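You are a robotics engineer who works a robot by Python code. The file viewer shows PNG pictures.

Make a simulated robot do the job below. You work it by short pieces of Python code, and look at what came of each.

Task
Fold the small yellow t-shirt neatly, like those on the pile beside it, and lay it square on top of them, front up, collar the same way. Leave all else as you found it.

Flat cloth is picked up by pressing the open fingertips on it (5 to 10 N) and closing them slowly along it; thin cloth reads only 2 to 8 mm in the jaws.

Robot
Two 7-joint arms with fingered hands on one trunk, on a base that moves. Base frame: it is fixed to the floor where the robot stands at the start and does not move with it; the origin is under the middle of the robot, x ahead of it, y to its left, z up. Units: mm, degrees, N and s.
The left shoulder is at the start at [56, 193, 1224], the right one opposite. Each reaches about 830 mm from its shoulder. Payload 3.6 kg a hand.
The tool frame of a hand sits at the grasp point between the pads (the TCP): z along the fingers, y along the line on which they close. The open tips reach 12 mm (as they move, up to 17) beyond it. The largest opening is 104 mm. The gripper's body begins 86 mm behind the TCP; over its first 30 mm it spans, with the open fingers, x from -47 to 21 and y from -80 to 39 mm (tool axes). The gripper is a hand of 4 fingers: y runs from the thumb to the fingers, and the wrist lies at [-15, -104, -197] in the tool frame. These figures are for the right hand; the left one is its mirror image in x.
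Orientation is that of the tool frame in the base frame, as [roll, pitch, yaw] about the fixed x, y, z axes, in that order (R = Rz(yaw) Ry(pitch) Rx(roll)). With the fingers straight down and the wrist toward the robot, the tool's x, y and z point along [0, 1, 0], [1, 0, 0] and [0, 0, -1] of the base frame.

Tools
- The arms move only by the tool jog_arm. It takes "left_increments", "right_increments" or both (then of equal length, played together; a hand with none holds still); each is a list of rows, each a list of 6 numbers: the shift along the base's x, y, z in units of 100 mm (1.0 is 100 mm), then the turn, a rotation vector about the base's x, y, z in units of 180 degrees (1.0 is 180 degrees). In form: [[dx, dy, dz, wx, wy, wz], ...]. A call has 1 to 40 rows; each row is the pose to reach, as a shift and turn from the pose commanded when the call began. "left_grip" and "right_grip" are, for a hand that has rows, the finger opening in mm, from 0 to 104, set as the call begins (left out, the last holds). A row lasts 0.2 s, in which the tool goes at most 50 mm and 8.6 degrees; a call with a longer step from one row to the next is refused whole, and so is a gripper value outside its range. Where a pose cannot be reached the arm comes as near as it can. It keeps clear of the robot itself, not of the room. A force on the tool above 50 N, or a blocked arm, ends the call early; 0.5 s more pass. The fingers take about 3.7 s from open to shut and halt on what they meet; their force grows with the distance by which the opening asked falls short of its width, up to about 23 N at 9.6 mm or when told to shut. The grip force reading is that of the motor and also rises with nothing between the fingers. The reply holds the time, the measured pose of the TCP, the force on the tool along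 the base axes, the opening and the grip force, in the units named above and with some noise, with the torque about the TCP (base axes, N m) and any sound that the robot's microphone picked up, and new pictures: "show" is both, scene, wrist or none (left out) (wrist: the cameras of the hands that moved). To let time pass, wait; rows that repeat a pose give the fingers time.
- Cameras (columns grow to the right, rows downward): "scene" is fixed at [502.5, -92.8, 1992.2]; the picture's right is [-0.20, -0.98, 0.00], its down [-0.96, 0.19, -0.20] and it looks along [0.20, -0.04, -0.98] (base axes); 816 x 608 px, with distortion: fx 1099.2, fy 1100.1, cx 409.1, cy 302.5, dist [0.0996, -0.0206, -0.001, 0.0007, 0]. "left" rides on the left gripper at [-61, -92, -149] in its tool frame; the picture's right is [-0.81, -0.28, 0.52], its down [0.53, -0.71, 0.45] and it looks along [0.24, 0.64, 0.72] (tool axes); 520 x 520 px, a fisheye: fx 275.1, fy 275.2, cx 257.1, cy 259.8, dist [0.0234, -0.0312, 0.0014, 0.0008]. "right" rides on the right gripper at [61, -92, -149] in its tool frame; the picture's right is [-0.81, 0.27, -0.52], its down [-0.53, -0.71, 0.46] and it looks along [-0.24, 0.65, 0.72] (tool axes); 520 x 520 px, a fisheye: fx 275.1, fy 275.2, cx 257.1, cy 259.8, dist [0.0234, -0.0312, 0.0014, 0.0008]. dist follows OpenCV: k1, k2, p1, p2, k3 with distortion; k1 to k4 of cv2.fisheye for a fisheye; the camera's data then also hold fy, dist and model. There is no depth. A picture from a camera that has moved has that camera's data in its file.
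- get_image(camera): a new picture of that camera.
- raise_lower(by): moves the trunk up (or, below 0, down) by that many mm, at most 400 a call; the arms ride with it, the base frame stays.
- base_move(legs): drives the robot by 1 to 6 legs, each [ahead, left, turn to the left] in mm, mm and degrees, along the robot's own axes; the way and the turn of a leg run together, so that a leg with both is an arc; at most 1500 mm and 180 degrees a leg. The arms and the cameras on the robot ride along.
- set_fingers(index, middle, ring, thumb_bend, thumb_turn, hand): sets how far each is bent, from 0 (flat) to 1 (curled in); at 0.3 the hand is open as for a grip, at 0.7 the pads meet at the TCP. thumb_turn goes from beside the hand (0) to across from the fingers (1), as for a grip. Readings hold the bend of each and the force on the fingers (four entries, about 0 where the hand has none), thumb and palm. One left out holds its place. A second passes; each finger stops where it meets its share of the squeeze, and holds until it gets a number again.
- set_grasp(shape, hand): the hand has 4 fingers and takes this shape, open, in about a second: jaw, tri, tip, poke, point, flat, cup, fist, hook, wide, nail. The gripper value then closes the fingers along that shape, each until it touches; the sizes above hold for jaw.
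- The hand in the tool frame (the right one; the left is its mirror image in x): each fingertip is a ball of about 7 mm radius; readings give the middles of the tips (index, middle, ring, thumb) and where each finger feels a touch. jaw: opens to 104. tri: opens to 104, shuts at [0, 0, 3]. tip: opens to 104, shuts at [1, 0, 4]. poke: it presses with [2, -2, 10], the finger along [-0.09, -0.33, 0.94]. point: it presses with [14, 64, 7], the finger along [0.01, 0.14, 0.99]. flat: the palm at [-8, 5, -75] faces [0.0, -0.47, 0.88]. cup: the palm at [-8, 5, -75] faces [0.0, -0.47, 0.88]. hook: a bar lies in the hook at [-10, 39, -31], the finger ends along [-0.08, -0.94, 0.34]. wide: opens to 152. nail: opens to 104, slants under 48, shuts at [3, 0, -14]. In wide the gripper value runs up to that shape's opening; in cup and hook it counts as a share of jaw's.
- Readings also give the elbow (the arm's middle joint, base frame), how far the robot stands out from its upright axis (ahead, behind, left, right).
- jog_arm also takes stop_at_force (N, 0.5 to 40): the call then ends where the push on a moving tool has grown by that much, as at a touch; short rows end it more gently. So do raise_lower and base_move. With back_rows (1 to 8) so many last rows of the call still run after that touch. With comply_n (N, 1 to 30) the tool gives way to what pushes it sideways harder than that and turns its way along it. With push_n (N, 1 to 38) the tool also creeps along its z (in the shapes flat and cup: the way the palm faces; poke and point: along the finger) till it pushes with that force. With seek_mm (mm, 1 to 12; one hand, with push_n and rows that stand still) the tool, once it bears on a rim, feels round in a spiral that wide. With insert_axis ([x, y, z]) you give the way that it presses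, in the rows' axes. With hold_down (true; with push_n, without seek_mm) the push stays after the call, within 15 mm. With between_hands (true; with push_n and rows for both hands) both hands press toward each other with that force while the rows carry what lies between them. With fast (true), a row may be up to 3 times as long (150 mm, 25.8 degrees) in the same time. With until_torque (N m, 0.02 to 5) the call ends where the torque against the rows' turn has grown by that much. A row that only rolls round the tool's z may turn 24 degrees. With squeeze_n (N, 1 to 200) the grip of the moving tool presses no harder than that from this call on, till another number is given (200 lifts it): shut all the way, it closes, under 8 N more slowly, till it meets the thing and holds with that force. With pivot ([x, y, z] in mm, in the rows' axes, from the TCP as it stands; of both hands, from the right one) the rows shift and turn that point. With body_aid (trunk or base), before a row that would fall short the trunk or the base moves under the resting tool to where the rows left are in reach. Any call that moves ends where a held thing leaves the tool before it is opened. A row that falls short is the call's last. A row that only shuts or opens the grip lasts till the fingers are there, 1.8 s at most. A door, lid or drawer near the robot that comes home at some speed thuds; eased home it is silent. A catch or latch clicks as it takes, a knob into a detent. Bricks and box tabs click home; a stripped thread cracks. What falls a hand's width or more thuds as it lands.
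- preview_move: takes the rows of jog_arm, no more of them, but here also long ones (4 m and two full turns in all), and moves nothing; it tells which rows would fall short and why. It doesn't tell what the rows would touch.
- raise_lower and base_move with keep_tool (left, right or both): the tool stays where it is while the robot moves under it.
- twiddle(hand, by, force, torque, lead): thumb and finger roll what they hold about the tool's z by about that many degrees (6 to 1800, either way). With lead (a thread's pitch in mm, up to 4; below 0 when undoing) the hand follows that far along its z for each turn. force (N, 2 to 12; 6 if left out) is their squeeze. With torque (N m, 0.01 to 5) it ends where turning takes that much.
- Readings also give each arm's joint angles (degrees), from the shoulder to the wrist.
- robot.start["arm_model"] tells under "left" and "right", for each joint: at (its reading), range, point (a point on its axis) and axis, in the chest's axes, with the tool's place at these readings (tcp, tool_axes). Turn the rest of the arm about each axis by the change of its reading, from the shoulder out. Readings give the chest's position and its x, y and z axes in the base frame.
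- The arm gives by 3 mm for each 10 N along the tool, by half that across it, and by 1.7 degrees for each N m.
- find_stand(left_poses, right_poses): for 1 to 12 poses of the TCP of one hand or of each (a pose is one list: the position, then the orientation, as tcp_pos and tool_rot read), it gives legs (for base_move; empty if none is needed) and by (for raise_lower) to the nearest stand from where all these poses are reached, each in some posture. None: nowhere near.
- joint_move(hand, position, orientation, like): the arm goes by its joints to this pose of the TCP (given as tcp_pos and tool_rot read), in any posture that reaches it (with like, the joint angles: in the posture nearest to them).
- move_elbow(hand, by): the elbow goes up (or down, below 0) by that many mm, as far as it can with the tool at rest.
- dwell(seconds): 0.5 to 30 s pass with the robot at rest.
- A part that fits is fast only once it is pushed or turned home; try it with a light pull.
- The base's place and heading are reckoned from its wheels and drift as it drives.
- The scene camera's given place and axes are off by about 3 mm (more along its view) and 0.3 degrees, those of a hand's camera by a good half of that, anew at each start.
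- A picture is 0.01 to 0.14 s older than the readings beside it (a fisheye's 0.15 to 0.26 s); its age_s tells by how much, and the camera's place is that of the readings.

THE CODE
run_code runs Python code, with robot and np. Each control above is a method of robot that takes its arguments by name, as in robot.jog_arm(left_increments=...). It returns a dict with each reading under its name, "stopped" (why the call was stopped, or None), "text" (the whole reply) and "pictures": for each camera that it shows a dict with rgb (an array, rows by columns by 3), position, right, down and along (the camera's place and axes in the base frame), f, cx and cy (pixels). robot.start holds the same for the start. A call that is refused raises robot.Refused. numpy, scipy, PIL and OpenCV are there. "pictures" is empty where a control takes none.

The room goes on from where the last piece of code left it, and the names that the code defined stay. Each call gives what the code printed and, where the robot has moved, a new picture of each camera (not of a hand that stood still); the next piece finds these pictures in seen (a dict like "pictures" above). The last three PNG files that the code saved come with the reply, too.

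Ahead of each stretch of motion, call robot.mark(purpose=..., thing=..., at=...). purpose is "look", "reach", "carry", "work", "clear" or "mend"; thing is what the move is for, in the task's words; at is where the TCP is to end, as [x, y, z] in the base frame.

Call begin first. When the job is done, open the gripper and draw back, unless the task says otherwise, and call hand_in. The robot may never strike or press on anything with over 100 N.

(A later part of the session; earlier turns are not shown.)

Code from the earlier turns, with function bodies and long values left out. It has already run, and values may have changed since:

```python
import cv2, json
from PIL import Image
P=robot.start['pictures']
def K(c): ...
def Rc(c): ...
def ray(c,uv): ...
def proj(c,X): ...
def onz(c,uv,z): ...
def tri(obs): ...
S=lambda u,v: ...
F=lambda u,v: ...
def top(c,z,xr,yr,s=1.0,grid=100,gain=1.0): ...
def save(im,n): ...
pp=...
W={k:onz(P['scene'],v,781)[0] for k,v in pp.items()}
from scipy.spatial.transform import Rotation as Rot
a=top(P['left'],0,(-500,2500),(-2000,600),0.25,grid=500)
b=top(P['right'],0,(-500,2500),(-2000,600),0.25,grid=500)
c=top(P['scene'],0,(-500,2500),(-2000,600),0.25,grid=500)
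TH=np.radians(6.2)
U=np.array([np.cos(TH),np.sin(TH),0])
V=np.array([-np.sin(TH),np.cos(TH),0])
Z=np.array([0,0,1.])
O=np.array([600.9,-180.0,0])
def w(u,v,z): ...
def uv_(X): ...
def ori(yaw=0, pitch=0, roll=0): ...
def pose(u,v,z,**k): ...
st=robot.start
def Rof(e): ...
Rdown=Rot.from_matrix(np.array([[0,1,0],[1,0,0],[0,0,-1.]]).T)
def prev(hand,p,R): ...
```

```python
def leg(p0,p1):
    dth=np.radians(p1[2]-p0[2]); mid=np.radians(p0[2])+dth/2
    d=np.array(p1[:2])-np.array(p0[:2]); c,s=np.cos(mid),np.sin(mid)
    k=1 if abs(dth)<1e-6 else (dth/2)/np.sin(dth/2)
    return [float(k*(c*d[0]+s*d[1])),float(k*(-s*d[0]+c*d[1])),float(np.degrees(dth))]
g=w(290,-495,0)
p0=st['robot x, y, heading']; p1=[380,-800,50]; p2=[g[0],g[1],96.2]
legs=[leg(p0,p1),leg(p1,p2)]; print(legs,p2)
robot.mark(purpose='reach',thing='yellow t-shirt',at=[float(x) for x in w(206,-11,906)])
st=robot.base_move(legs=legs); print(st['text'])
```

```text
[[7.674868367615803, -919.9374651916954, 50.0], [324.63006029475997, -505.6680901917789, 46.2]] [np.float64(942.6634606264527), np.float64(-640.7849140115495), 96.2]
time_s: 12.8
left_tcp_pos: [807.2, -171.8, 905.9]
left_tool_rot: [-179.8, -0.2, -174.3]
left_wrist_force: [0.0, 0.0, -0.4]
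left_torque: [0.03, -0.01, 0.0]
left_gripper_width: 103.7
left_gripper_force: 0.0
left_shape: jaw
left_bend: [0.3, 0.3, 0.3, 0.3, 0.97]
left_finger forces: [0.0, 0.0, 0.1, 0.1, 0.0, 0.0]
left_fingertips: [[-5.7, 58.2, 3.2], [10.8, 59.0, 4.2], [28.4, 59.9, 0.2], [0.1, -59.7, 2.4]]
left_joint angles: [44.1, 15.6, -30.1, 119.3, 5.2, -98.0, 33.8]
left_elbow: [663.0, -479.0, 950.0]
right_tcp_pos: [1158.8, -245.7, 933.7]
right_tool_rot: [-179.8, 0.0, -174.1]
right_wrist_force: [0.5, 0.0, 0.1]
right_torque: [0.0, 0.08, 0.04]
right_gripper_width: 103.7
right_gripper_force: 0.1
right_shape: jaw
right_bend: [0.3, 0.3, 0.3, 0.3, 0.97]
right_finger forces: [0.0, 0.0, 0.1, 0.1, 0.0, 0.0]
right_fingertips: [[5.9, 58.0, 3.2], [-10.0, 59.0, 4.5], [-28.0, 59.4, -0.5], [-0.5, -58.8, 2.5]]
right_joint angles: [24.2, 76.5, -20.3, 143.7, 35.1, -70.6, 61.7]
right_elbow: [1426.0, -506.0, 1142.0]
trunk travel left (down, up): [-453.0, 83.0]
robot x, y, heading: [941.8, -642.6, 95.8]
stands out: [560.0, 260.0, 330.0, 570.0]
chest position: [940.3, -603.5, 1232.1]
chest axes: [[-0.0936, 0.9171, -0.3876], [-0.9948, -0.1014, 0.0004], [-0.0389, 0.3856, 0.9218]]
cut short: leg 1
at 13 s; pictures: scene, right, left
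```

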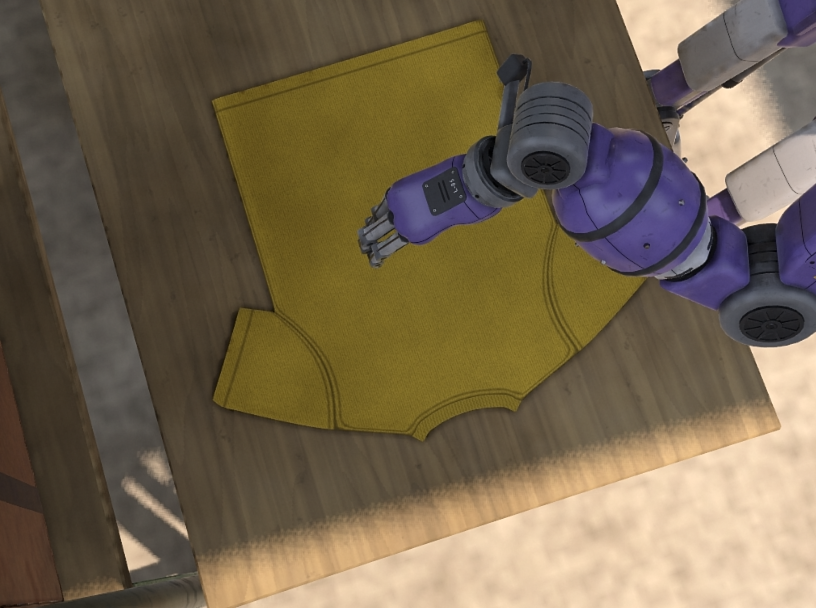

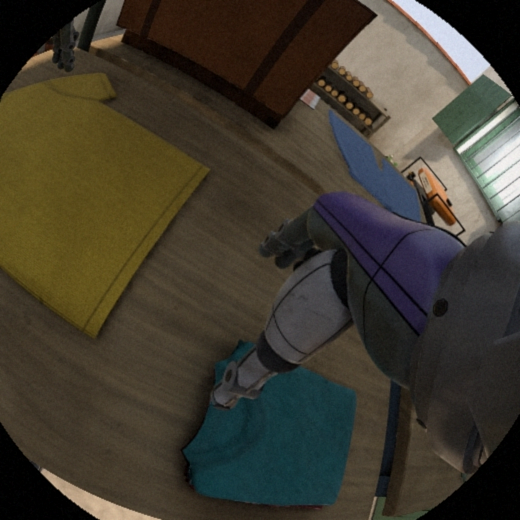

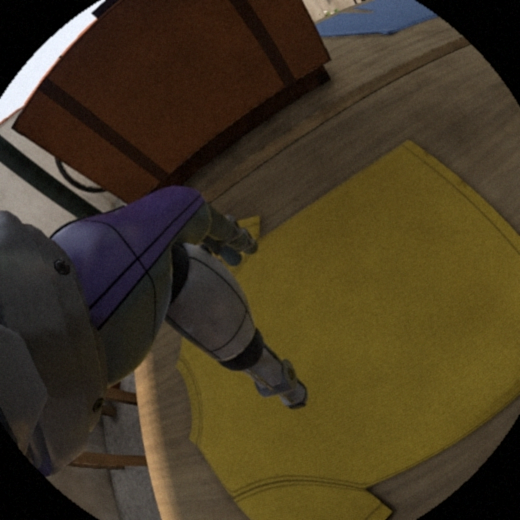

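```python
def topuv(c,z,ur,vr,s=1.0,grid=50,gain=1.0,fn=None):
    # picture as the robot sees the table: u to the right, v up
    fn=fn or w
    us=np.arange(ur[0],ur[1],1/s); vs=np.arange(vr[1],vr[0],-1/s)
    Vv,Uu=np.meshgrid(vs,us,indexing='ij')
    X=fn(Uu.reshape(-1,1),Vv.reshape(-1,1),np.full((Uu.size,1),z))
    uv=proj(c,X).astype(np.float32)
    im=cv2.remap(np.ascontiguousarray(c['rgb']),uv[:,0].reshape(Uu.shape),uv[:,1].reshape(Uu.shape),cv2.INTER_CUBIC)
    im=np.clip(im.astype(float)*gain,0,255).astype(np.uint8)
    if grid:
        for u in range(int(np.ceil(ur[0]/grid))*grid,int(ur[1]),grid):
            q=int(round((u-ur[0])*s)); cv2.putText(im,str(u),(q-12,12),0,0.4,(255,255,255),1)
            for v in range(int(np.ceil(vr[0]/grid))*grid,int(vr[1]),grid):
                cv2.drawMarker(im,(q,int(round((vr[1]-v)*s))),(255,255,255),cv2.MARKER_CROSS,5,1)
        for v in range(int(np.ceil(vr[0]/grid))*grid,int(vr[1]),grid):
            cv2.putText(im,str(v),(2,int((vr[1]-v)*s)+4),0,0.4,(255,255,255),1)
    return im
def avgimg(cam,n=6):
    L=[robot.get_image(camera=cam)['pictures'][cam] for _ in range(n)]
    c=dict(L[-1]); c['rgb']=np.mean([l['rgb'].astype(float) for l in L],0).round().astype(np.uint8); return c
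R1=avgimg('right'); L1=avgimg('left'); S1=seen['scene']
save(topuv(R1,781,(-120,950),(-350,350),1.4,gain=1.8),'t1.png')
save(topuv(L1,781,(-120,950),(-350,350),1.4,gain=1.8),'t2.png')
save(topuv(R1,812,(560,900),(-340,-60),4,gain=2.5),'t3.png')
```

```text
at 13 s; pictures: t1.png, t2.png, t3.png
```

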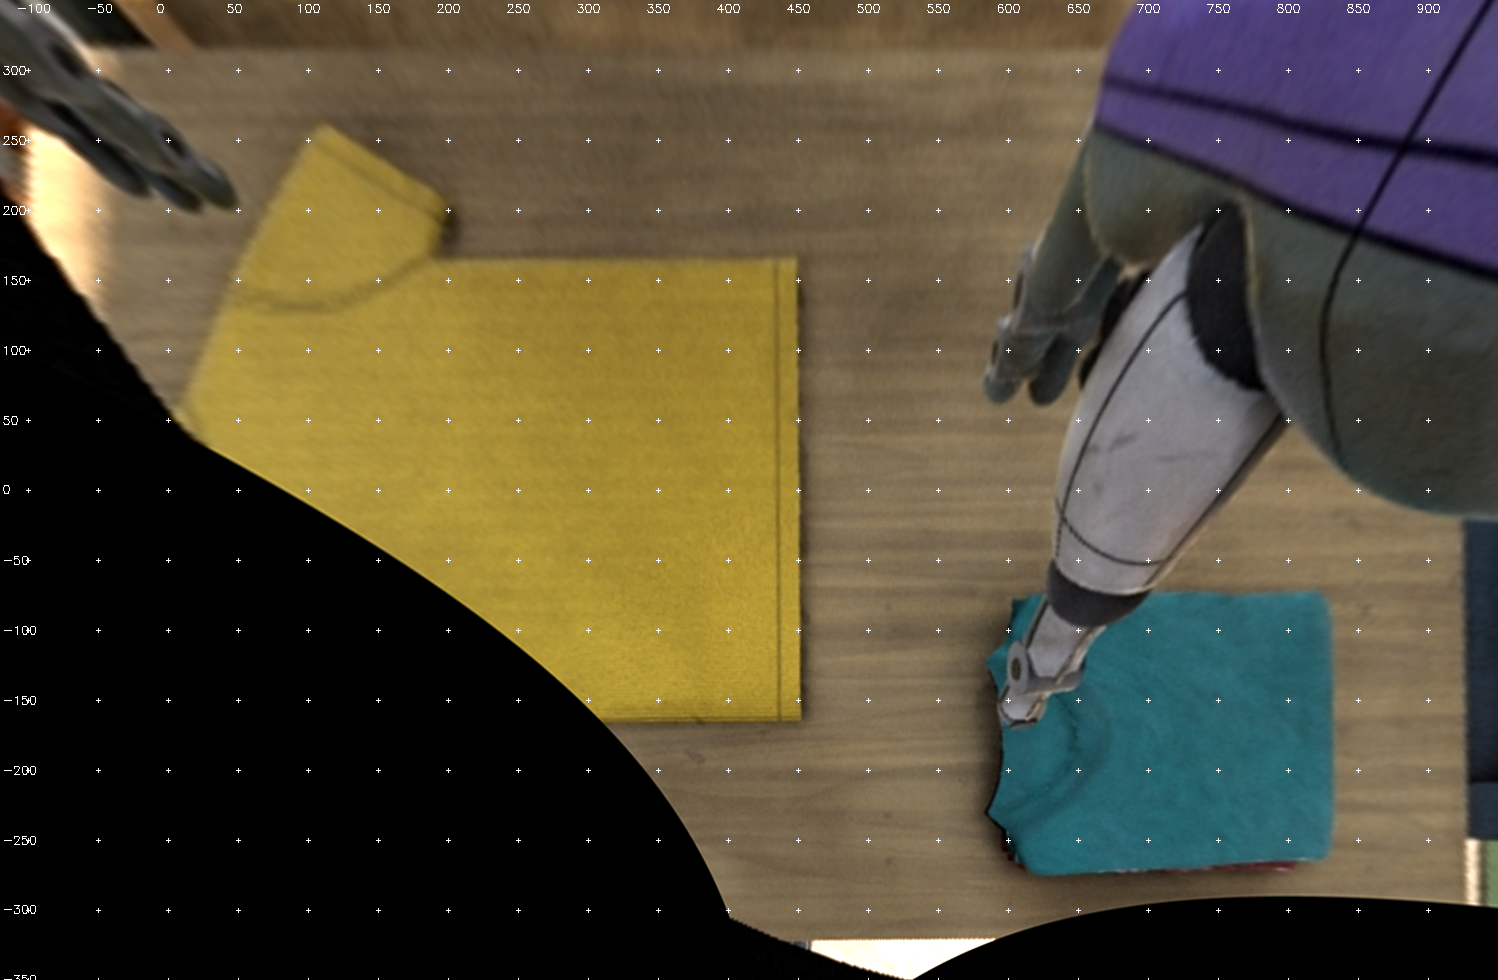

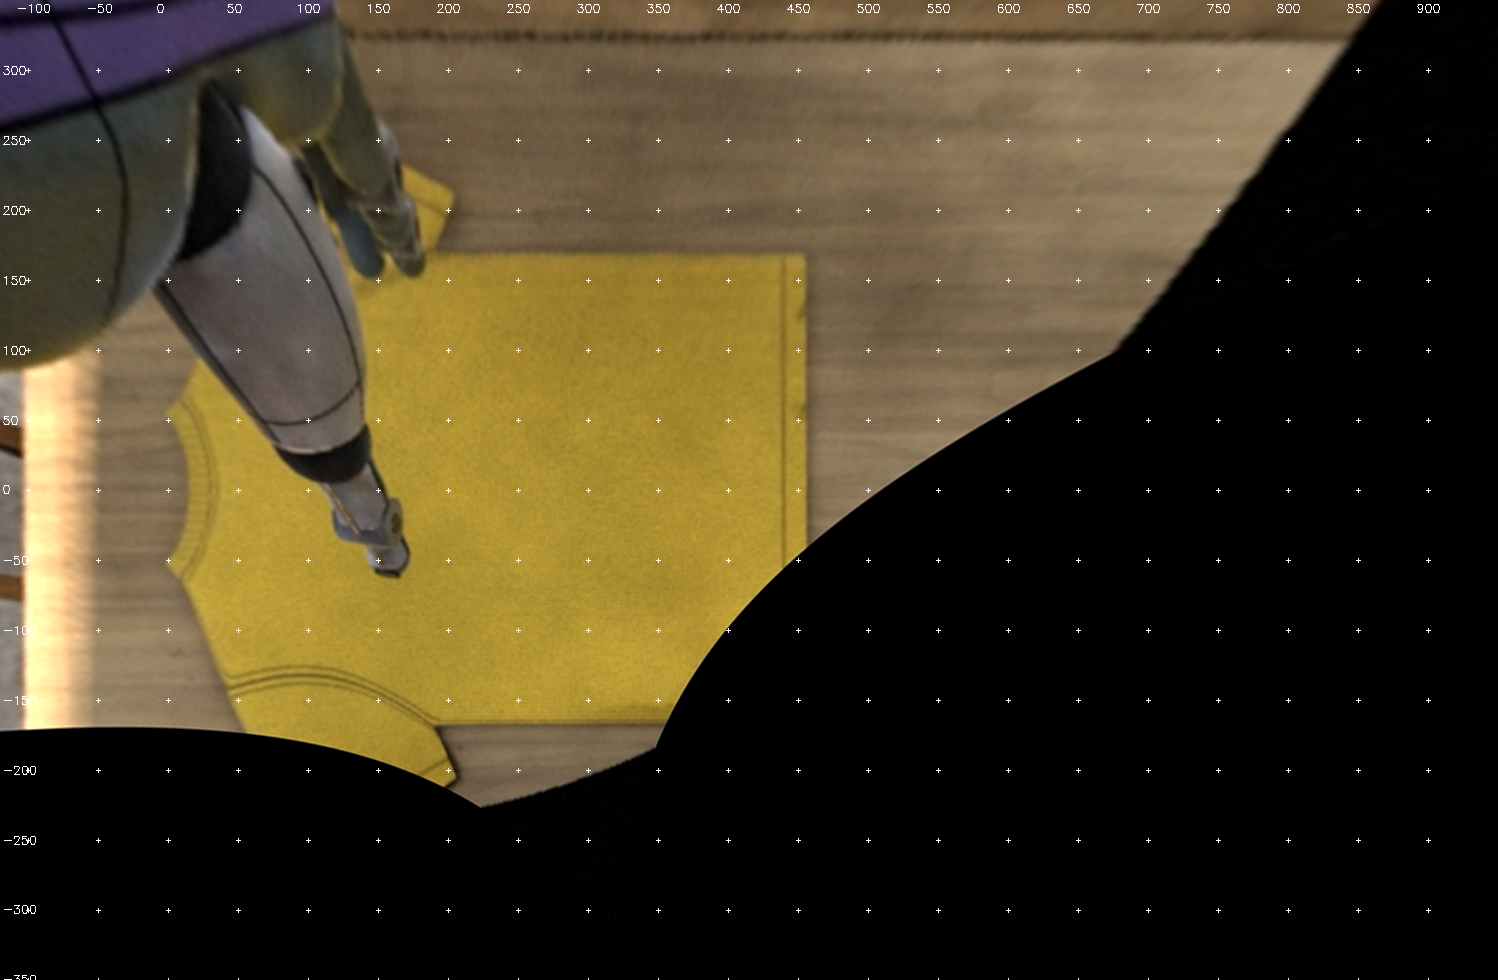

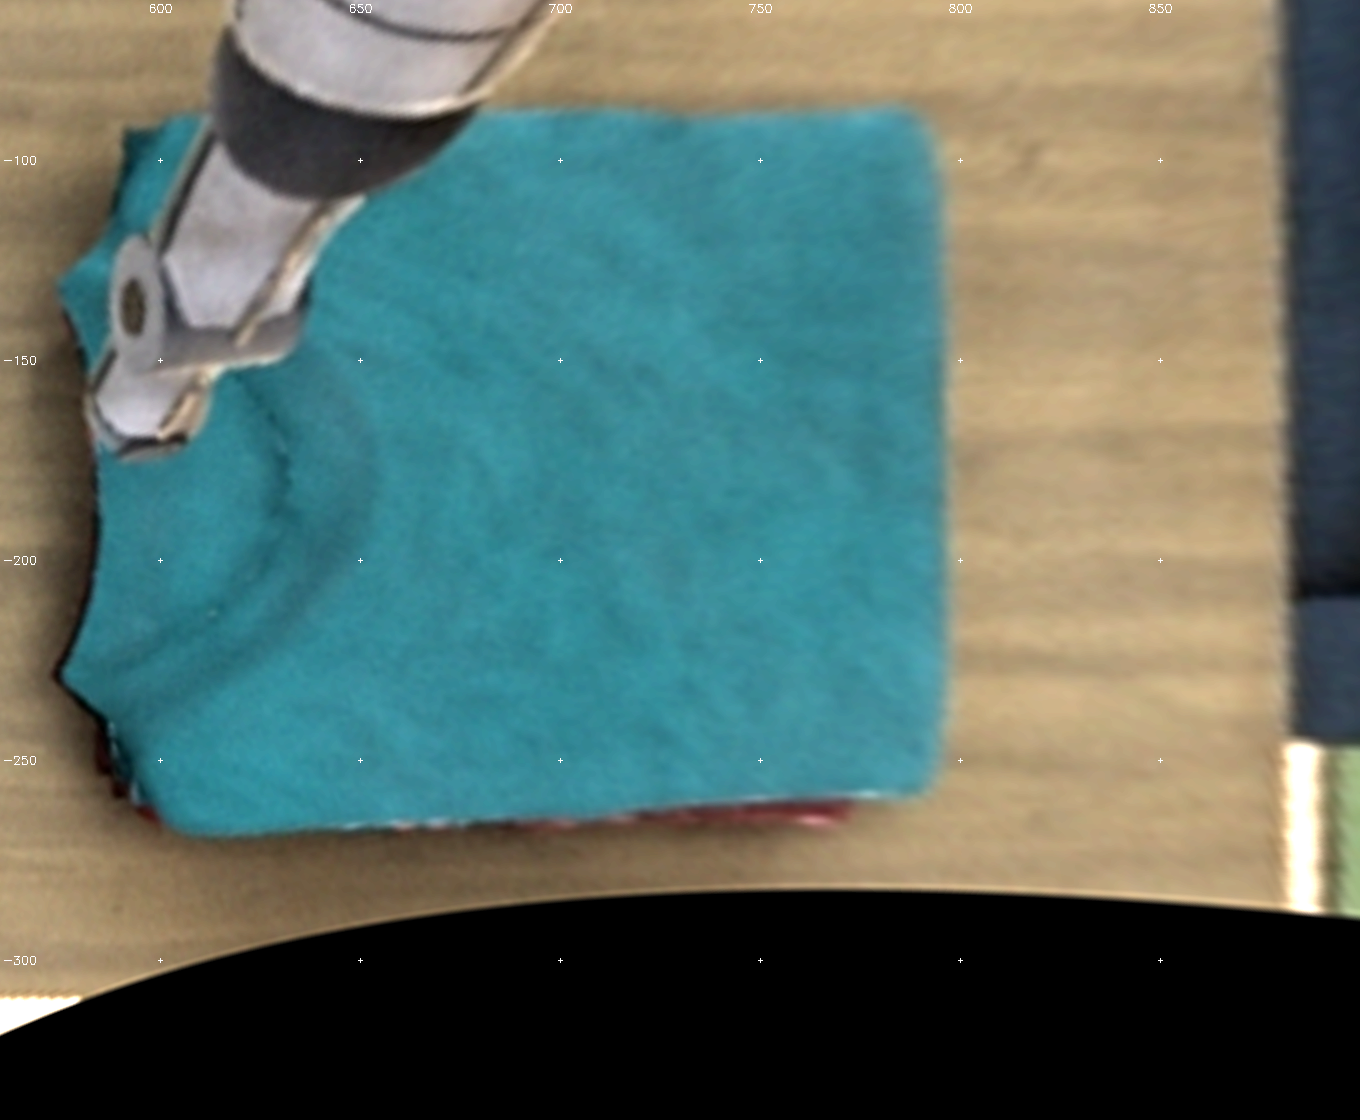

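```python
rows=[]
for z in [800,812,824]:
    rows.append(np.hstack([topuv(c,z,(520,860),(-320,-40),1.4,gain=2.2) for c in (P['left'],P['right'],R1)]))
save(np.vstack(rows),'t1.png')
a=P['left']['rgb'][15:75,250:350]; b=P['right']['rgb'][75:145,280:350]
save(np.hstack([cv2.resize(np.clip(a*2.,0,255).astype(np.uint8),(1000,600),interpolation=cv2.INTER_CUBIC),cv2.resize(np.clip(b*2.,0,255).astype(np.uint8),(600,600),interpolation=cv2.INTER_CUBIC)]),'t2.png')
```

```text
at 13 s; pictures: t1.png, t2.png
```

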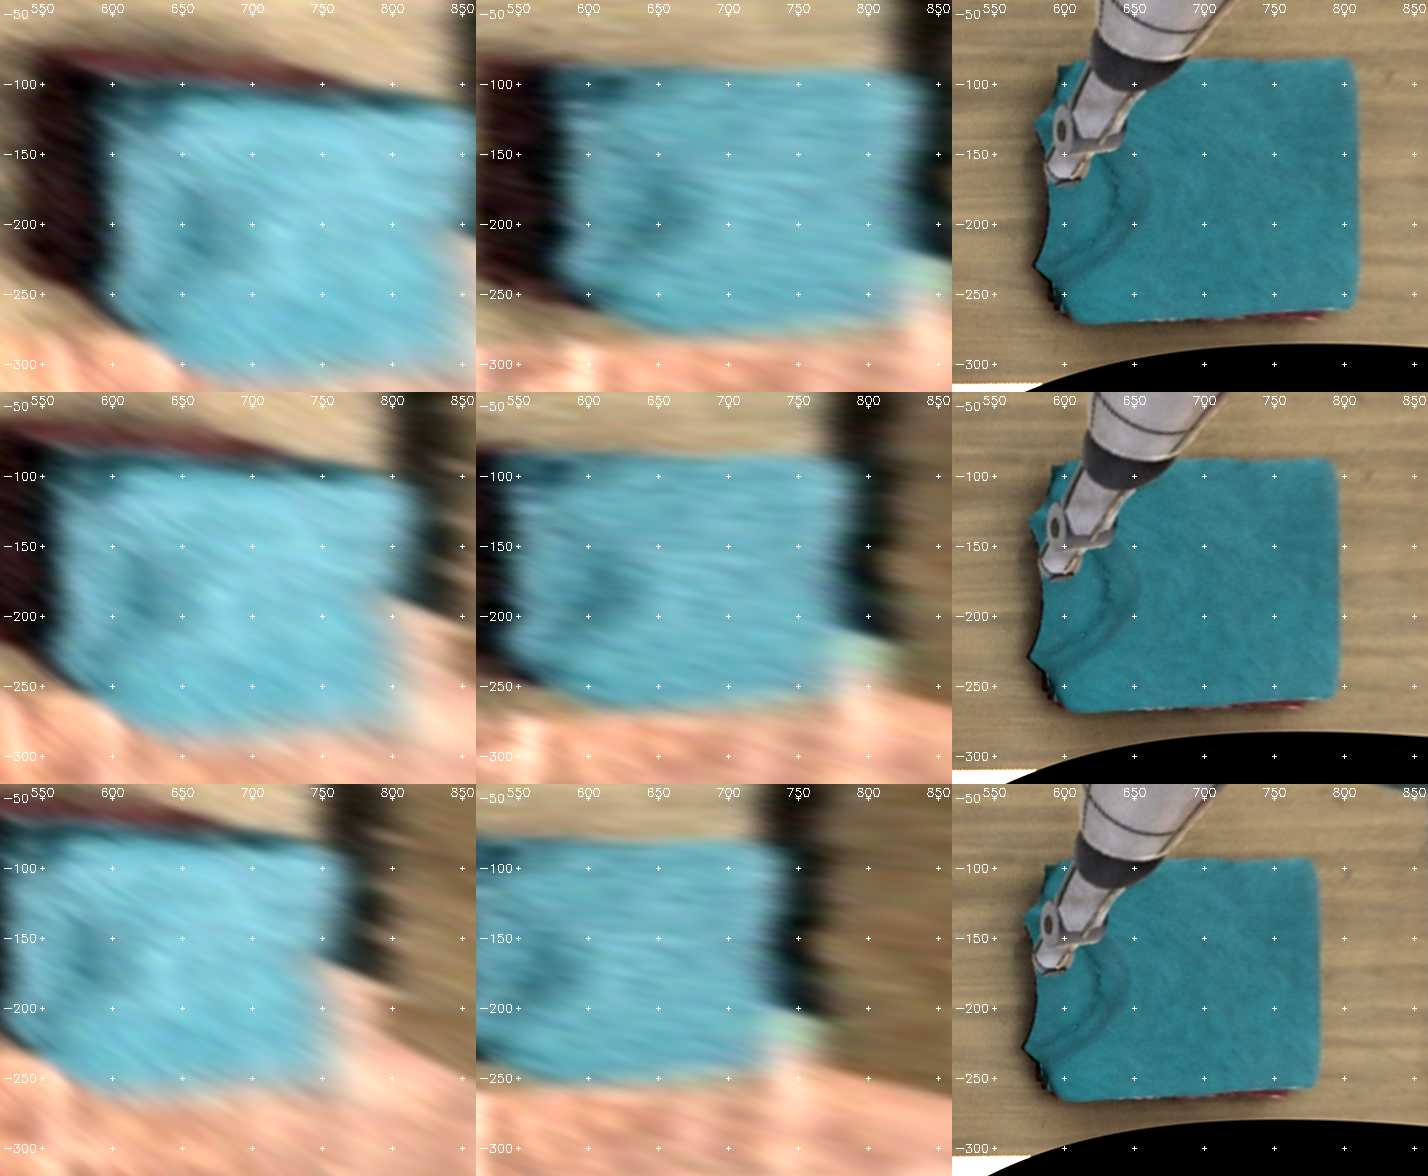

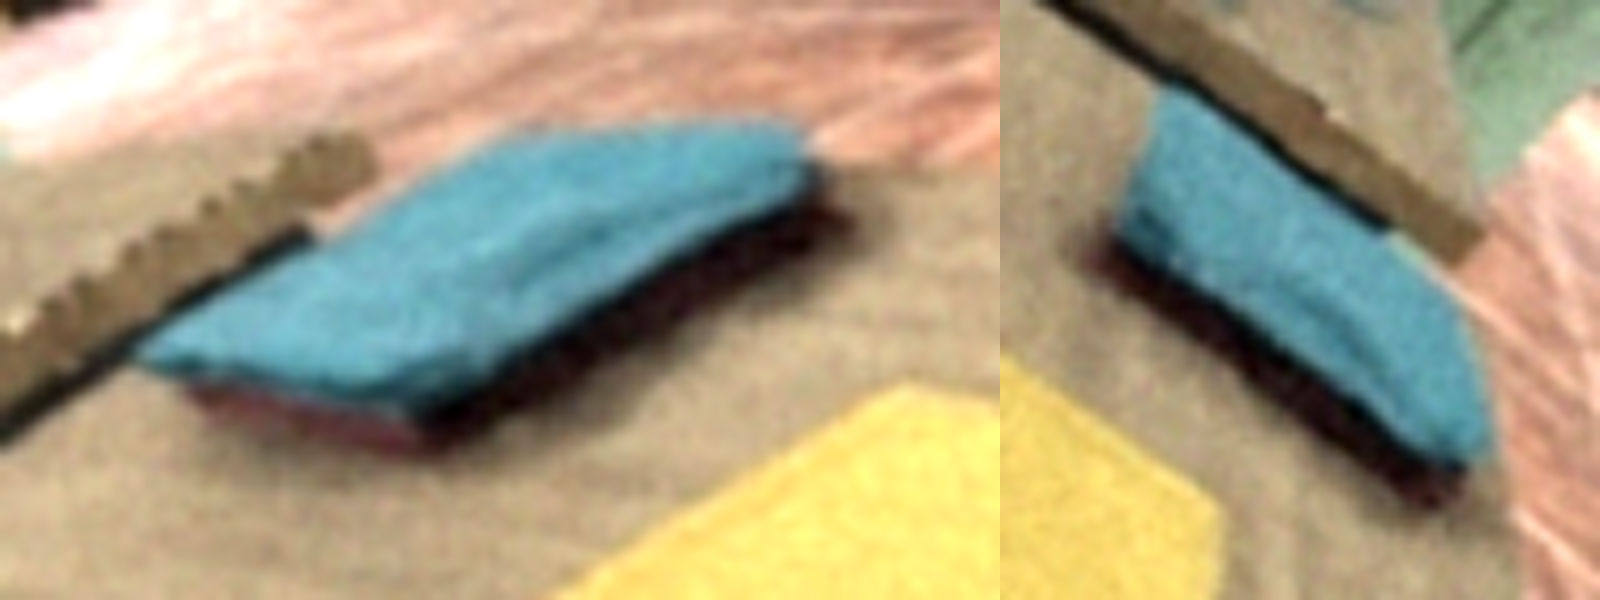

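```python
from scipy.interpolate import CubicSpline, PchipInterpolator
from scipy.spatial.transform import RotationSpline, Slerp
def cur(h): return np.array(st[h+'_tcp_pos'],float),Rof(st[h+'_tool_rot'])
def show(r=None):
    r=r or st
    print('t',r['time_s'],'stopped',r['stopped'])
    for h in ('left','right'):
        print(h,'uvz',uv_(r[h+'_tcp_pos']).round(1),'F',r[h+'_wrist_force'],'w',r[h+'_gripper_width'],'gf',r[h+'_gripper_force'],'ff',r[h+'_finger forces'],'\n   tips',r[h+'_fingertips'],'\n   q',r[h+'_joint angles'],'elb',uv_(r[h+'_elbow']).round())
    known=('time_s','left_','right_','chest','stands','robot x','trunk travel')
    for l in r['text'].split('\n'):
        if not l.startswith(known): print('  >',l)
def ease(n,a=0.25):
    t=np.linspace(0,1,401); v=np.minimum(1,np.minimum(t/a,(1-t)/a)); v=np.sin(v*np.pi/2)+0.03; s=np.cumsum(v); s=(s-s[0])/(s[-1]-s[0])
    return np.interp(np.arange(1,n+1)/n,t,s)
def path(h,wps,n,ts=None,start=None):
    # wps: list of ((u,v,z),Rot); smooth path from the present pose through them
    p0,R0=start or cur(h)
    ps=np.array([p0]+[w(*p) for p,_ in wps]); Rs=Rot.concatenate([R0]+[r for _,r in wps])
    if ts is None:
        d=np.linalg.norm(np.diff(ps,axis=0),axis=1)+np.degrees((Rs[1:]*Rs[:-1].inv()).magnitude())*2+1e-3
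        ts=np.r_[0,np.cumsum(d)]/d.sum()
    s=ease(n)
    return list(zip(PchipInterpolator(ts,ps)(s),Slerp(ts,Rs)(np.clip(s,0,1))))
def rows(h,pl,start=None):
    p0,R0=start or cur(h)
    return [[float(x) for x in np.r_[(p-p0)/100,(R*R0.inv()).as_rotvec()/np.pi]] for p,R in pl]
def steps(rw):
    a=np.vstack([np.zeros(6),rw]); R=Rot.from_rotvec(a[:,3:]*np.pi)
    return round(np.linalg.norm(np.diff(a[:,:3],axis=0),axis=1).max()*100,1),round(np.degrees((R[1:]*R[:-1].inv()).magnitude()).max(),1)
def pv(L=None,R=None):
    k={}
    if L: k['left_increments']=rows('left',[(w(*p),r) for p,r in L])
    if R: k['right_increments']=rows('right',[(w(*p),r) for p,r in R])
    t=robot.preview_move(**k)['text']
    return ' | '.join(l for l in t.split('\n') if 'fingertips at the last' not in l)
def jog(L=None,R=None,**k):
    global st
    if L is not None: k['left_increments']=rows('left',L)
    if R is not None: k['right_increments']=rows('right',R)
    st=robot.jog_arm(**k); return st
def mark(p,t,uvz): robot.mark(purpose=p,thing=t,at=[float(x) for x in w(*uvz)])
show()
print(pv([((138,213,795),ori(-31)),((126,88,885),ori(0,18)),((126,-25,810),ori(31,35))],[((425,140,795),ori()),((425,88,830),ori(0,18)),((425,50,810),ori(0,35))]))
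print(pv([((138,-213,795),ori(31)),((126,-88,885),ori(0,-18)),((126,25,810),ori(-31,-35))],[((425,-140,795),ori()),((425,-88,830),ori(0,-18)),((425,-50,810),ori(0,-35))]))
```

```text
t 12.8 stopped None
left uvz [206.  -14.1 905.9] F [0.0, 0.0, -0.4] w 103.7 gf 0.0 ff [0.0, 0.0, 0.1, 0.1, 0.0, 0.0] 
   tips [[-5.7, 58.2, 3.2], [10.8, 59.0, 4.2], [28.4, 59.9, 0.2], [0.1, -59.7, 2.4]] 
   q [44.1, 15.6, -30.1, 119.3, 5.2, -98.0, 33.8] elb [  29. -304.  950.]
right uvz [ 547.5 -125.6  933.7] F [0.5, 0.0, 0.1] w 103.7 gf 0.1 ff [0.0, 0.0, 0.1, 0.1, 0.0, 0.0] 
   tips [[5.9, 58.0, 3.2], [-10.0, 59.0, 4.5], [-28.0, 59.4, -0.5], [-0.5, -58.8, 2.5]] 
   q [24.2, 76.5, -20.3, 143.7, 35.1, -70.6, 61.7] elb [ 785. -413. 1142.]
  > cut short: leg 1
left hand would fall short: row 1 (row 1: the arm is stretched; short by 11.0 mm and 1.0 degrees; another posture of the arm reaches the last pose; with body_aid the robot looks for a place from which the rows are in reach)
every row is in reach
at 13 s; pictures: scene
```

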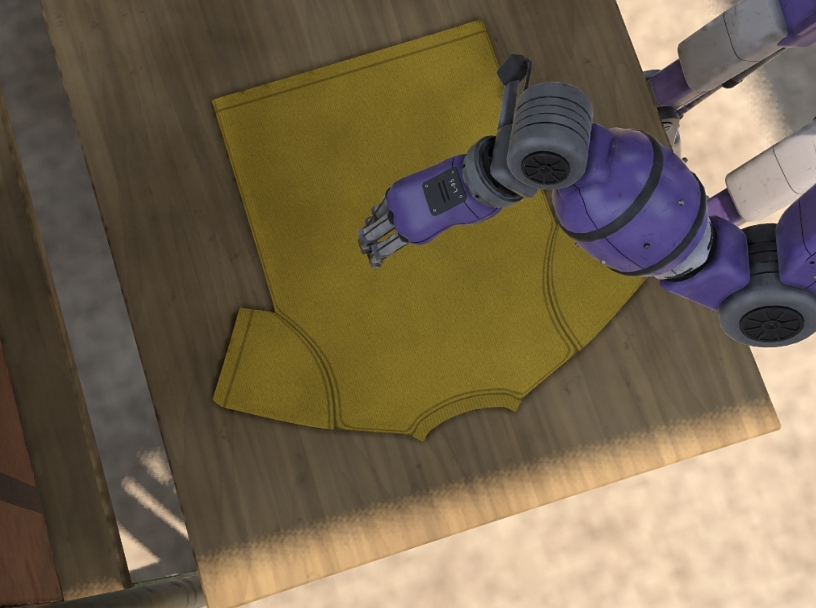

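```python
def sh(L,du=0,dv=0): return [((p[0]-du,p[1]-dv,p[2]),r) for p,r in L]
A=[((138,213,795),ori(-31)),((126,88,885),ori(0,18)),((126,-25,810),ori(31,35)),((126,-90,850),ori(31,20)),((138,-213,795),ori(31)),((126,-88,885),ori(0,-25)),((126,25,810),ori(-31,-45))]
B=[((425,140,795),ori()),((425,88,830),ori(0,18)),((425,50,810),ori(0,35)),((425,-30,850),ori(0,20)),((425,-140,795),ori()),((425,-88,830),ori(0,-25)),((425,-50,810),ori(0,-45))]
for dv in (30,45,60): print(dv,pv(sh(A,0,dv),sh(B,0,dv)))
for px in [(665,130),(650,90),(715,205),(760,180)]:
    print(px,[uv_(onz(S1,px,z)[0]).round() for z in (450,600,750)])
```

```text
30 every row is in reach
45 every row is in reach
60 left hand would fall short: row 6 (row 6: joint 4 at its end (1 is at the shoulder); short by 129.0 mm and 33.0 degrees; another posture of the arm reaches the last pose; with body_aid the robot looks for a place from which the rows are in reach)
(665, 130) [array([ 350., -437.,  450.]), array([ 307., -385.,  600.]), array([ 265., -333.,  750.])]
(650, 90) [array([ 415., -437.,  450.]), array([ 366., -385.,  600.]), array([ 317., -333.,  750.])]
(715, 205) [array([ 221., -466.,  450.]), array([ 191., -411.,  600.]), array([ 160., -356.,  750.])]
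(760, 180) [array([ 236., -540.,  450.]), array([ 204., -478.,  600.]), array([ 173., -416.,  750.])]
at 13 s; pictures: scene
```

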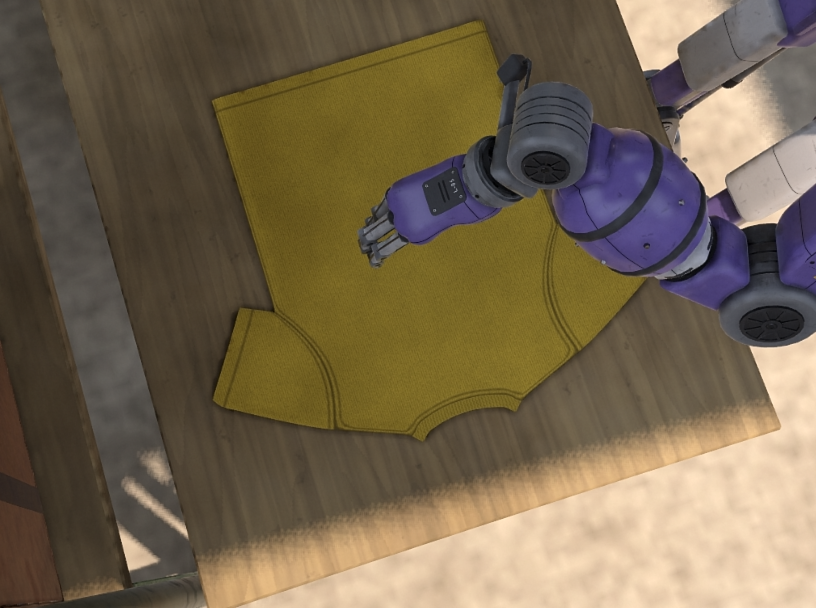

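```python
mark('reach','yellow t-shirt, far sleeve and hem corner',(138,213,795))
st=robot.base_move(legs=[[35,0,0]])
print(st['robot x, y, heading'])
L=path('left',[((142,195,855),ori(-26)),((138,213,812),ori(-31))],14)
R=path('right',[((435,118,860),ori()),((425,140,812),ori())],14)
print(steps(rows('left',L)),steps(rows('right',R)))
jog(L,R,left_grip=34,right_grip=34); show()
```

```text
[940.8, -609.0, 95.8]
(np.float64(24.5), np.float64(2.7)) (np.float64(30.6), np.float64(0.0))
t 17.2 stopped None
left uvz [138.  212.  813.1] F [-0.1, -0.1, -0.1] w 33.2 gf 0.1 ff [0.1, 0.0, 0.0, 0.0, 0.0, 0.0] 
   tips [[-5.8, 24.0, 3.5], [10.1, 24.1, 3.9], [27.2, 24.8, -0.2], [0.2, -24.7, 2.0]] 
   q [71.3, 13.1, -25.5, 45.6, 43.6, -55.5, -27.5] elb [  42. -155. 1040.]
right uvz [425.  139.3 811.9] F [0.0, 0.0, 0.2] w 34.2 gf 0.0 ff [0.0, 0.0, 0.1, 0.1, 0.0, 0.0] 
   tips [[5.9, 24.3, 3.6], [-11.4, 23.5, 3.9], [-27.4, 25.2, -0.7], [0.3, -25.3, 1.9]] 
   q [60.8, 24.0, -45.9, 81.5, 19.1, -65.8, 40.1] elb [ 593. -210. 1005.]
  > left joints allow a turn about the tool's z of: [10.0, -90.0]
  > right joints allow a turn about the tool's z of: [90.0, -90.0]
at 17 s; pictures: scene, right, left
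```

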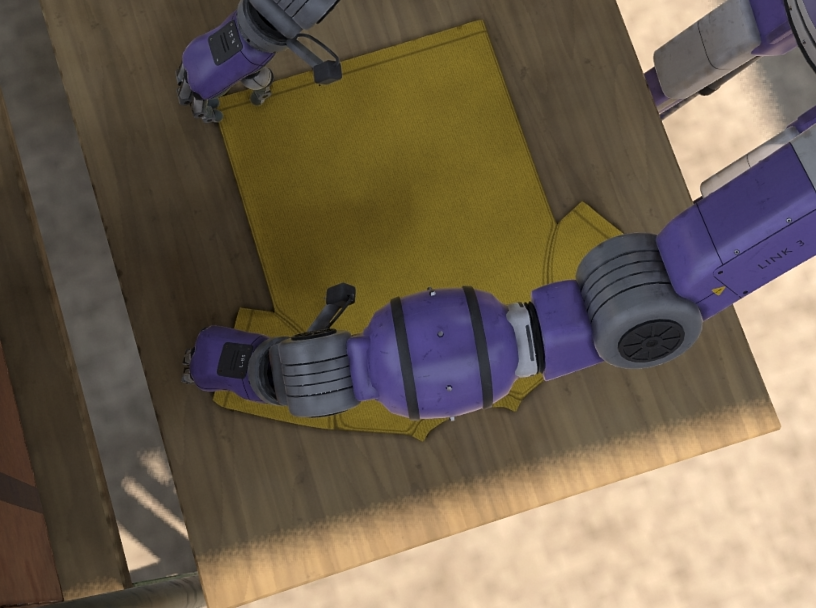

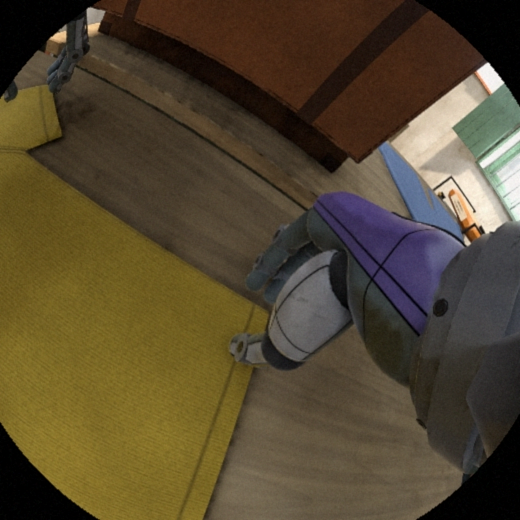

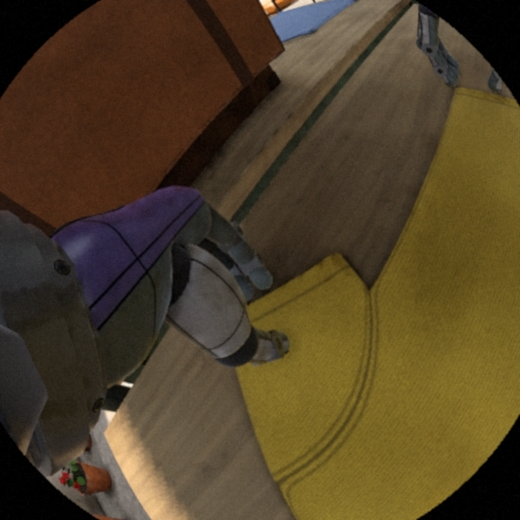

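```python
def tips(h):
    p,R=cur(h); return uv_(p+R.apply(np.array(st[h+'_fingertips'])))
def view(c,z,ur,vr,s,gain=1.5,grid=50,hands=('left','right')):
    im=topuv(c,z,ur,vr,s,grid=grid,gain=gain)
    for h in hands:
        for t in tips(h): cv2.circle(im,(int((t[0]-ur[0])*s),int((vr[1]-t[1])*s)),int(7*s),(255,0,0),1)
    return im
save(np.hstack([view(seen['left'],782,(40,260),(100,290),3.5),view(seen['right'],782,(300,520),(40,230),3.5)]),'t1.png')
print(tips('left').round(1),tips('right').round(1))
```

```text
[[155.3 229.6 809.6]
 [141.7 237.9 809.1]
 [127.4 247.3 813.2]
 [125.2 190.9 811.1]] [[419.2 163.6 808.2]
 [436.5 162.8 807.9]
 [452.5 164.4 812.5]
 [424.6 114.  810.1]]
at 17 s; pictures: t1.png
```

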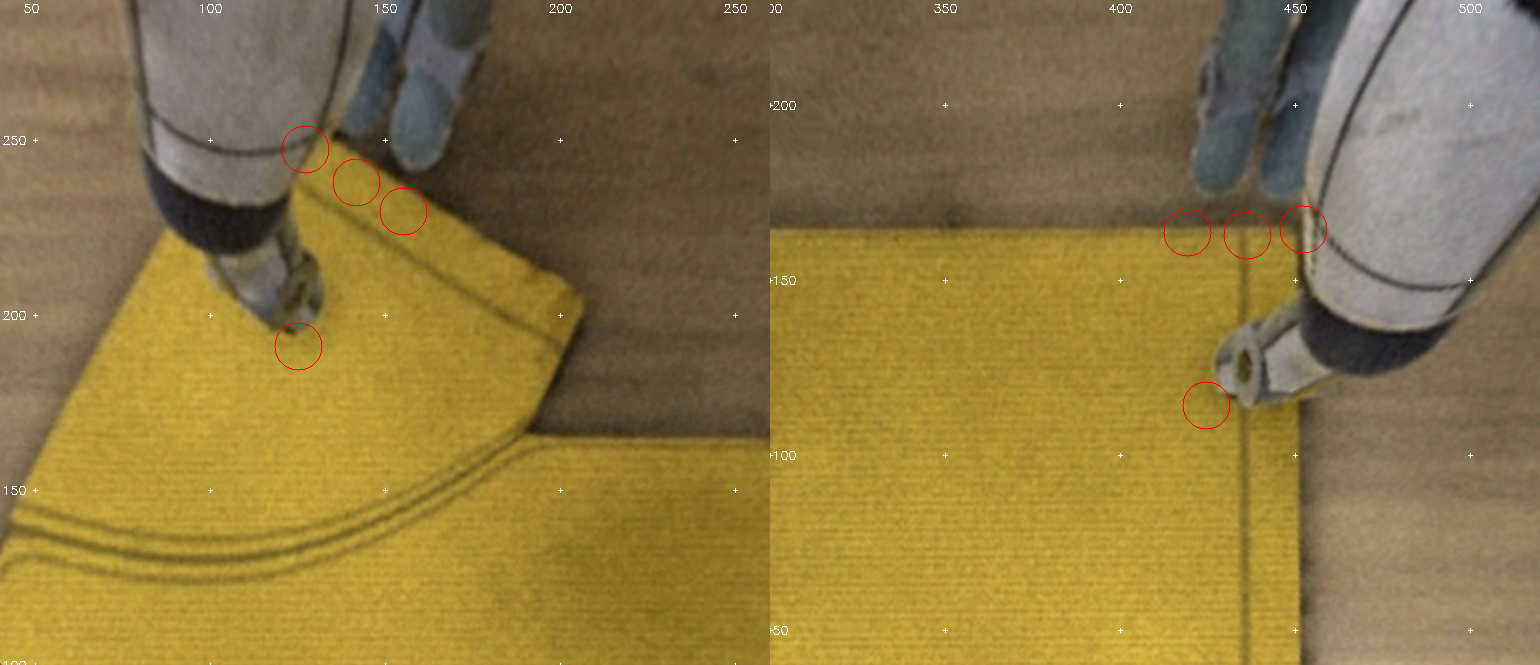

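```python
def orl(yaw=0,pitch=0,roll=0):
    # yaw about vertical, then pitch about the hand's own sideways axis (tips forward +), roll about its closing axis
    R0=Rot.from_matrix(np.stack([-U,V,-Z],1))
    return Rot.from_rotvec(Z*np.radians(yaw))*Rot.from_rotvec(U*np.radians(pitch))*Rot.from_rotvec(V*np.radians(roll))*R0
L=path('left',[((138.5,213.5,797),orl(-31,2))],4); R=path('right',[((425,137.5,797),orl(0,2))],4)
jog(L,R,stop_at_force=4); show()
z6=[[0]*6]*5
st=robot.jog_arm(left_increments=z6,right_increments=z6,push_n=7); show()
```

```text
t 18.5 stopped None
left uvz [138.3 213.4 796.2] F [-0.4, 0.2, -0.1] w 33.2 gf 0.0 ff [0.0, 0.0, 0.1, 0.0, 0.0, 0.1] 
   tips [[-5.8, 24.0, 3.5], [10.1, 24.1, 3.9], [27.2, 24.8, -0.2], [0.2, -24.7, 2.0]] 
   q [70.0, 12.6, -24.8, 43.5, 44.7, -51.1, -30.5] elb [  44. -160. 1035.]
right uvz [424.9 137.  797.7] F [0.2, 0.4, 0.2] w 34.2 gf 0.1 ff [0.0, 0.0, 0.1, 0.0, 0.0, 0.1] 
   tips [[5.9, 24.3, 3.6], [-11.4, 23.5, 3.9], [-27.4, 25.2, -0.7], [0.3, -25.3, 1.9]] 
   q [58.5, 24.2, -46.2, 81.7, 15.9, -62.0, 41.5] elb [ 594. -219.  997.]
  > left joints allow a turn about the tool's z of: [10.0, -90.0]
  > right joints allow a turn about the tool's z of: [90.0, -90.0]
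t 19.6 stopped None
left uvz [139.  213.9 794.4] F [-0.7, -0.3, 6.4] w 33.6 gf 0.2 ff [0.0, 0.0, 0.0, 0.1, 0.1, 0.0] 
   tips [[-5.8, 24.0, 3.5], [10.1, 24.1, 3.9], [27.2, 24.8, -0.2], [0.2, -24.7, 2.0]] 
   q [70.5, 12.1, -24.8, 42.0, 44.9, -50.4, -31.2] elb [  47. -158. 1037.]
right uvz [424.6 137.9 792.8] F [0.3, -0.6, 8.2] w 34.9 gf 0.1 ff [0.0, 0.0, 0.0, 0.0, 0.0, 0.1] 
   tips [[5.9, 24.3, 3.6], [-11.4, 23.5, 3.9], [-27.4, 25.2, -0.7], [-1.0, -24.8, 2.7]] 
   q [58.4, 23.8, -46.2, 80.3, 15.9, -61.0, 41.2] elb [ 592. -219.  997.]
  > left joints allow a turn about the tool's z of: [10.0, -80.0]
  > right joints allow a turn about the tool's z of: [90.0, -90.0]
at 20 s; pictures: scene, right, left
```

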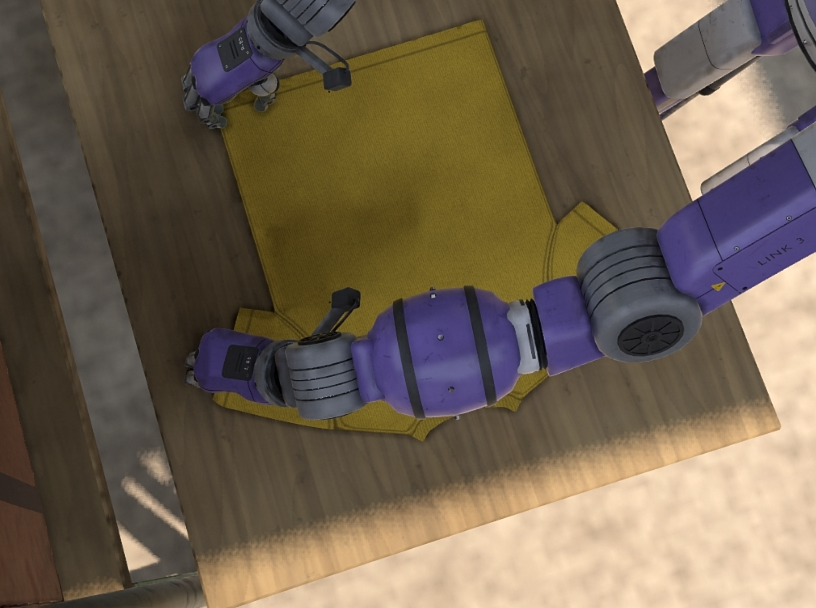

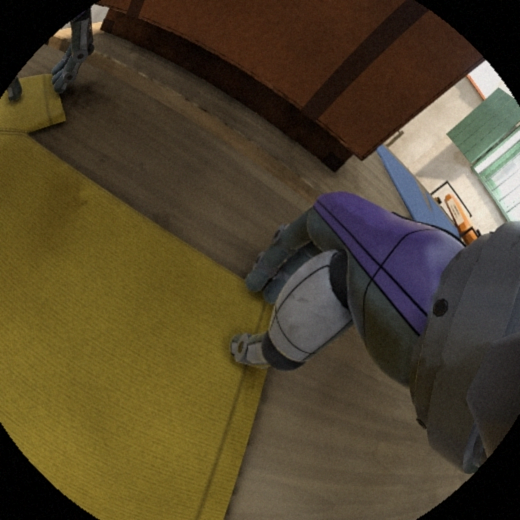

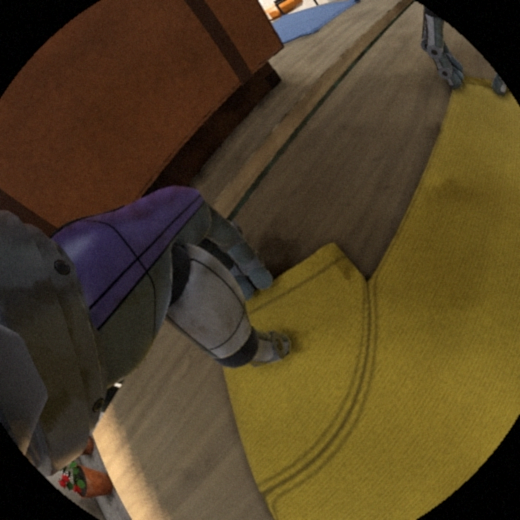

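```python
def pinchrows(d,n=6,hold=3):
    d=np.asarray(d,float)
    return [[float(x) for x in d*min(1,(i+1)/n)/100]+[0,0,0] for i in range(n+hold)]
yl=cur('left')[1].apply([0,1,0]); yl[2]=0; yr=cur('right')[1].apply([0,1,0]); yr[2]=0
st=robot.jog_arm(left_increments=pinchrows(-14*yl),right_increments=pinchrows(-14*yr),left_grip=0,right_grip=0,push_n=7); show()
def crop(c,box,s=4,gain=1.6):
    a=c['rgb'][box[1]:box[3],box[0]:box[2]]
    return cv2.resize(np.clip(a*float(gain),0,255).astype(np.uint8),None,fx=s,fy=s,interpolation=cv2.INTER_CUBIC)
def handcrops(n='t1.png',s=3.5):
    global Lc,Rc_
    Lc=avgimg('left',3); Rc_=avgimg('right',3)
    save(np.hstack([crop(Lc,(180,210,400,430),s),crop(Rc_,(120,210,340,430),s)]),n)
handcrops()
```

```text
t 21.7 stopped None
left uvz [132.3 202.9 794. ] F [-0.7, -0.7, 6.7] w 0.0 gf 22.4 ff [0.0, 0.1, 0.0, 0.1, 0.0, 0.1] 
   tips [[-7.5, 5.0, 4.5], [12.0, 2.0, 3.5], [28.4, -0.2, 1.0], [0.8, -6.8, 3.8]] 
   q [67.1, 14.4, -24.5, 48.5, 44.5, -52.0, -29.2] elb [  35. -171. 1024.]
right uvz [425.2 124.3 793.5] F [-0.8, 0.5, 6.5] w 0.0 gf 22.9 ff [0.0, 0.1, 0.0, 0.1, 0.0, 0.1] 
   tips [[7.6, 3.1, 4.3], [-8.8, 1.9, 5.1], [-26.9, 0.2, 1.2], [-0.4, -8.2, 4.2]] 
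   q [56.3, 25.2, -45.9, 84.5, 14.6, -62.3, 42.6] elb [ 599. -229.  992.]
  > left joints allow a turn about the tool's z of: [20.0, -90.0]
  > right joints allow a turn about the tool's z of: [100.0, -90.0]
at 22 s; pictures: scene, right, left, t1.png
```

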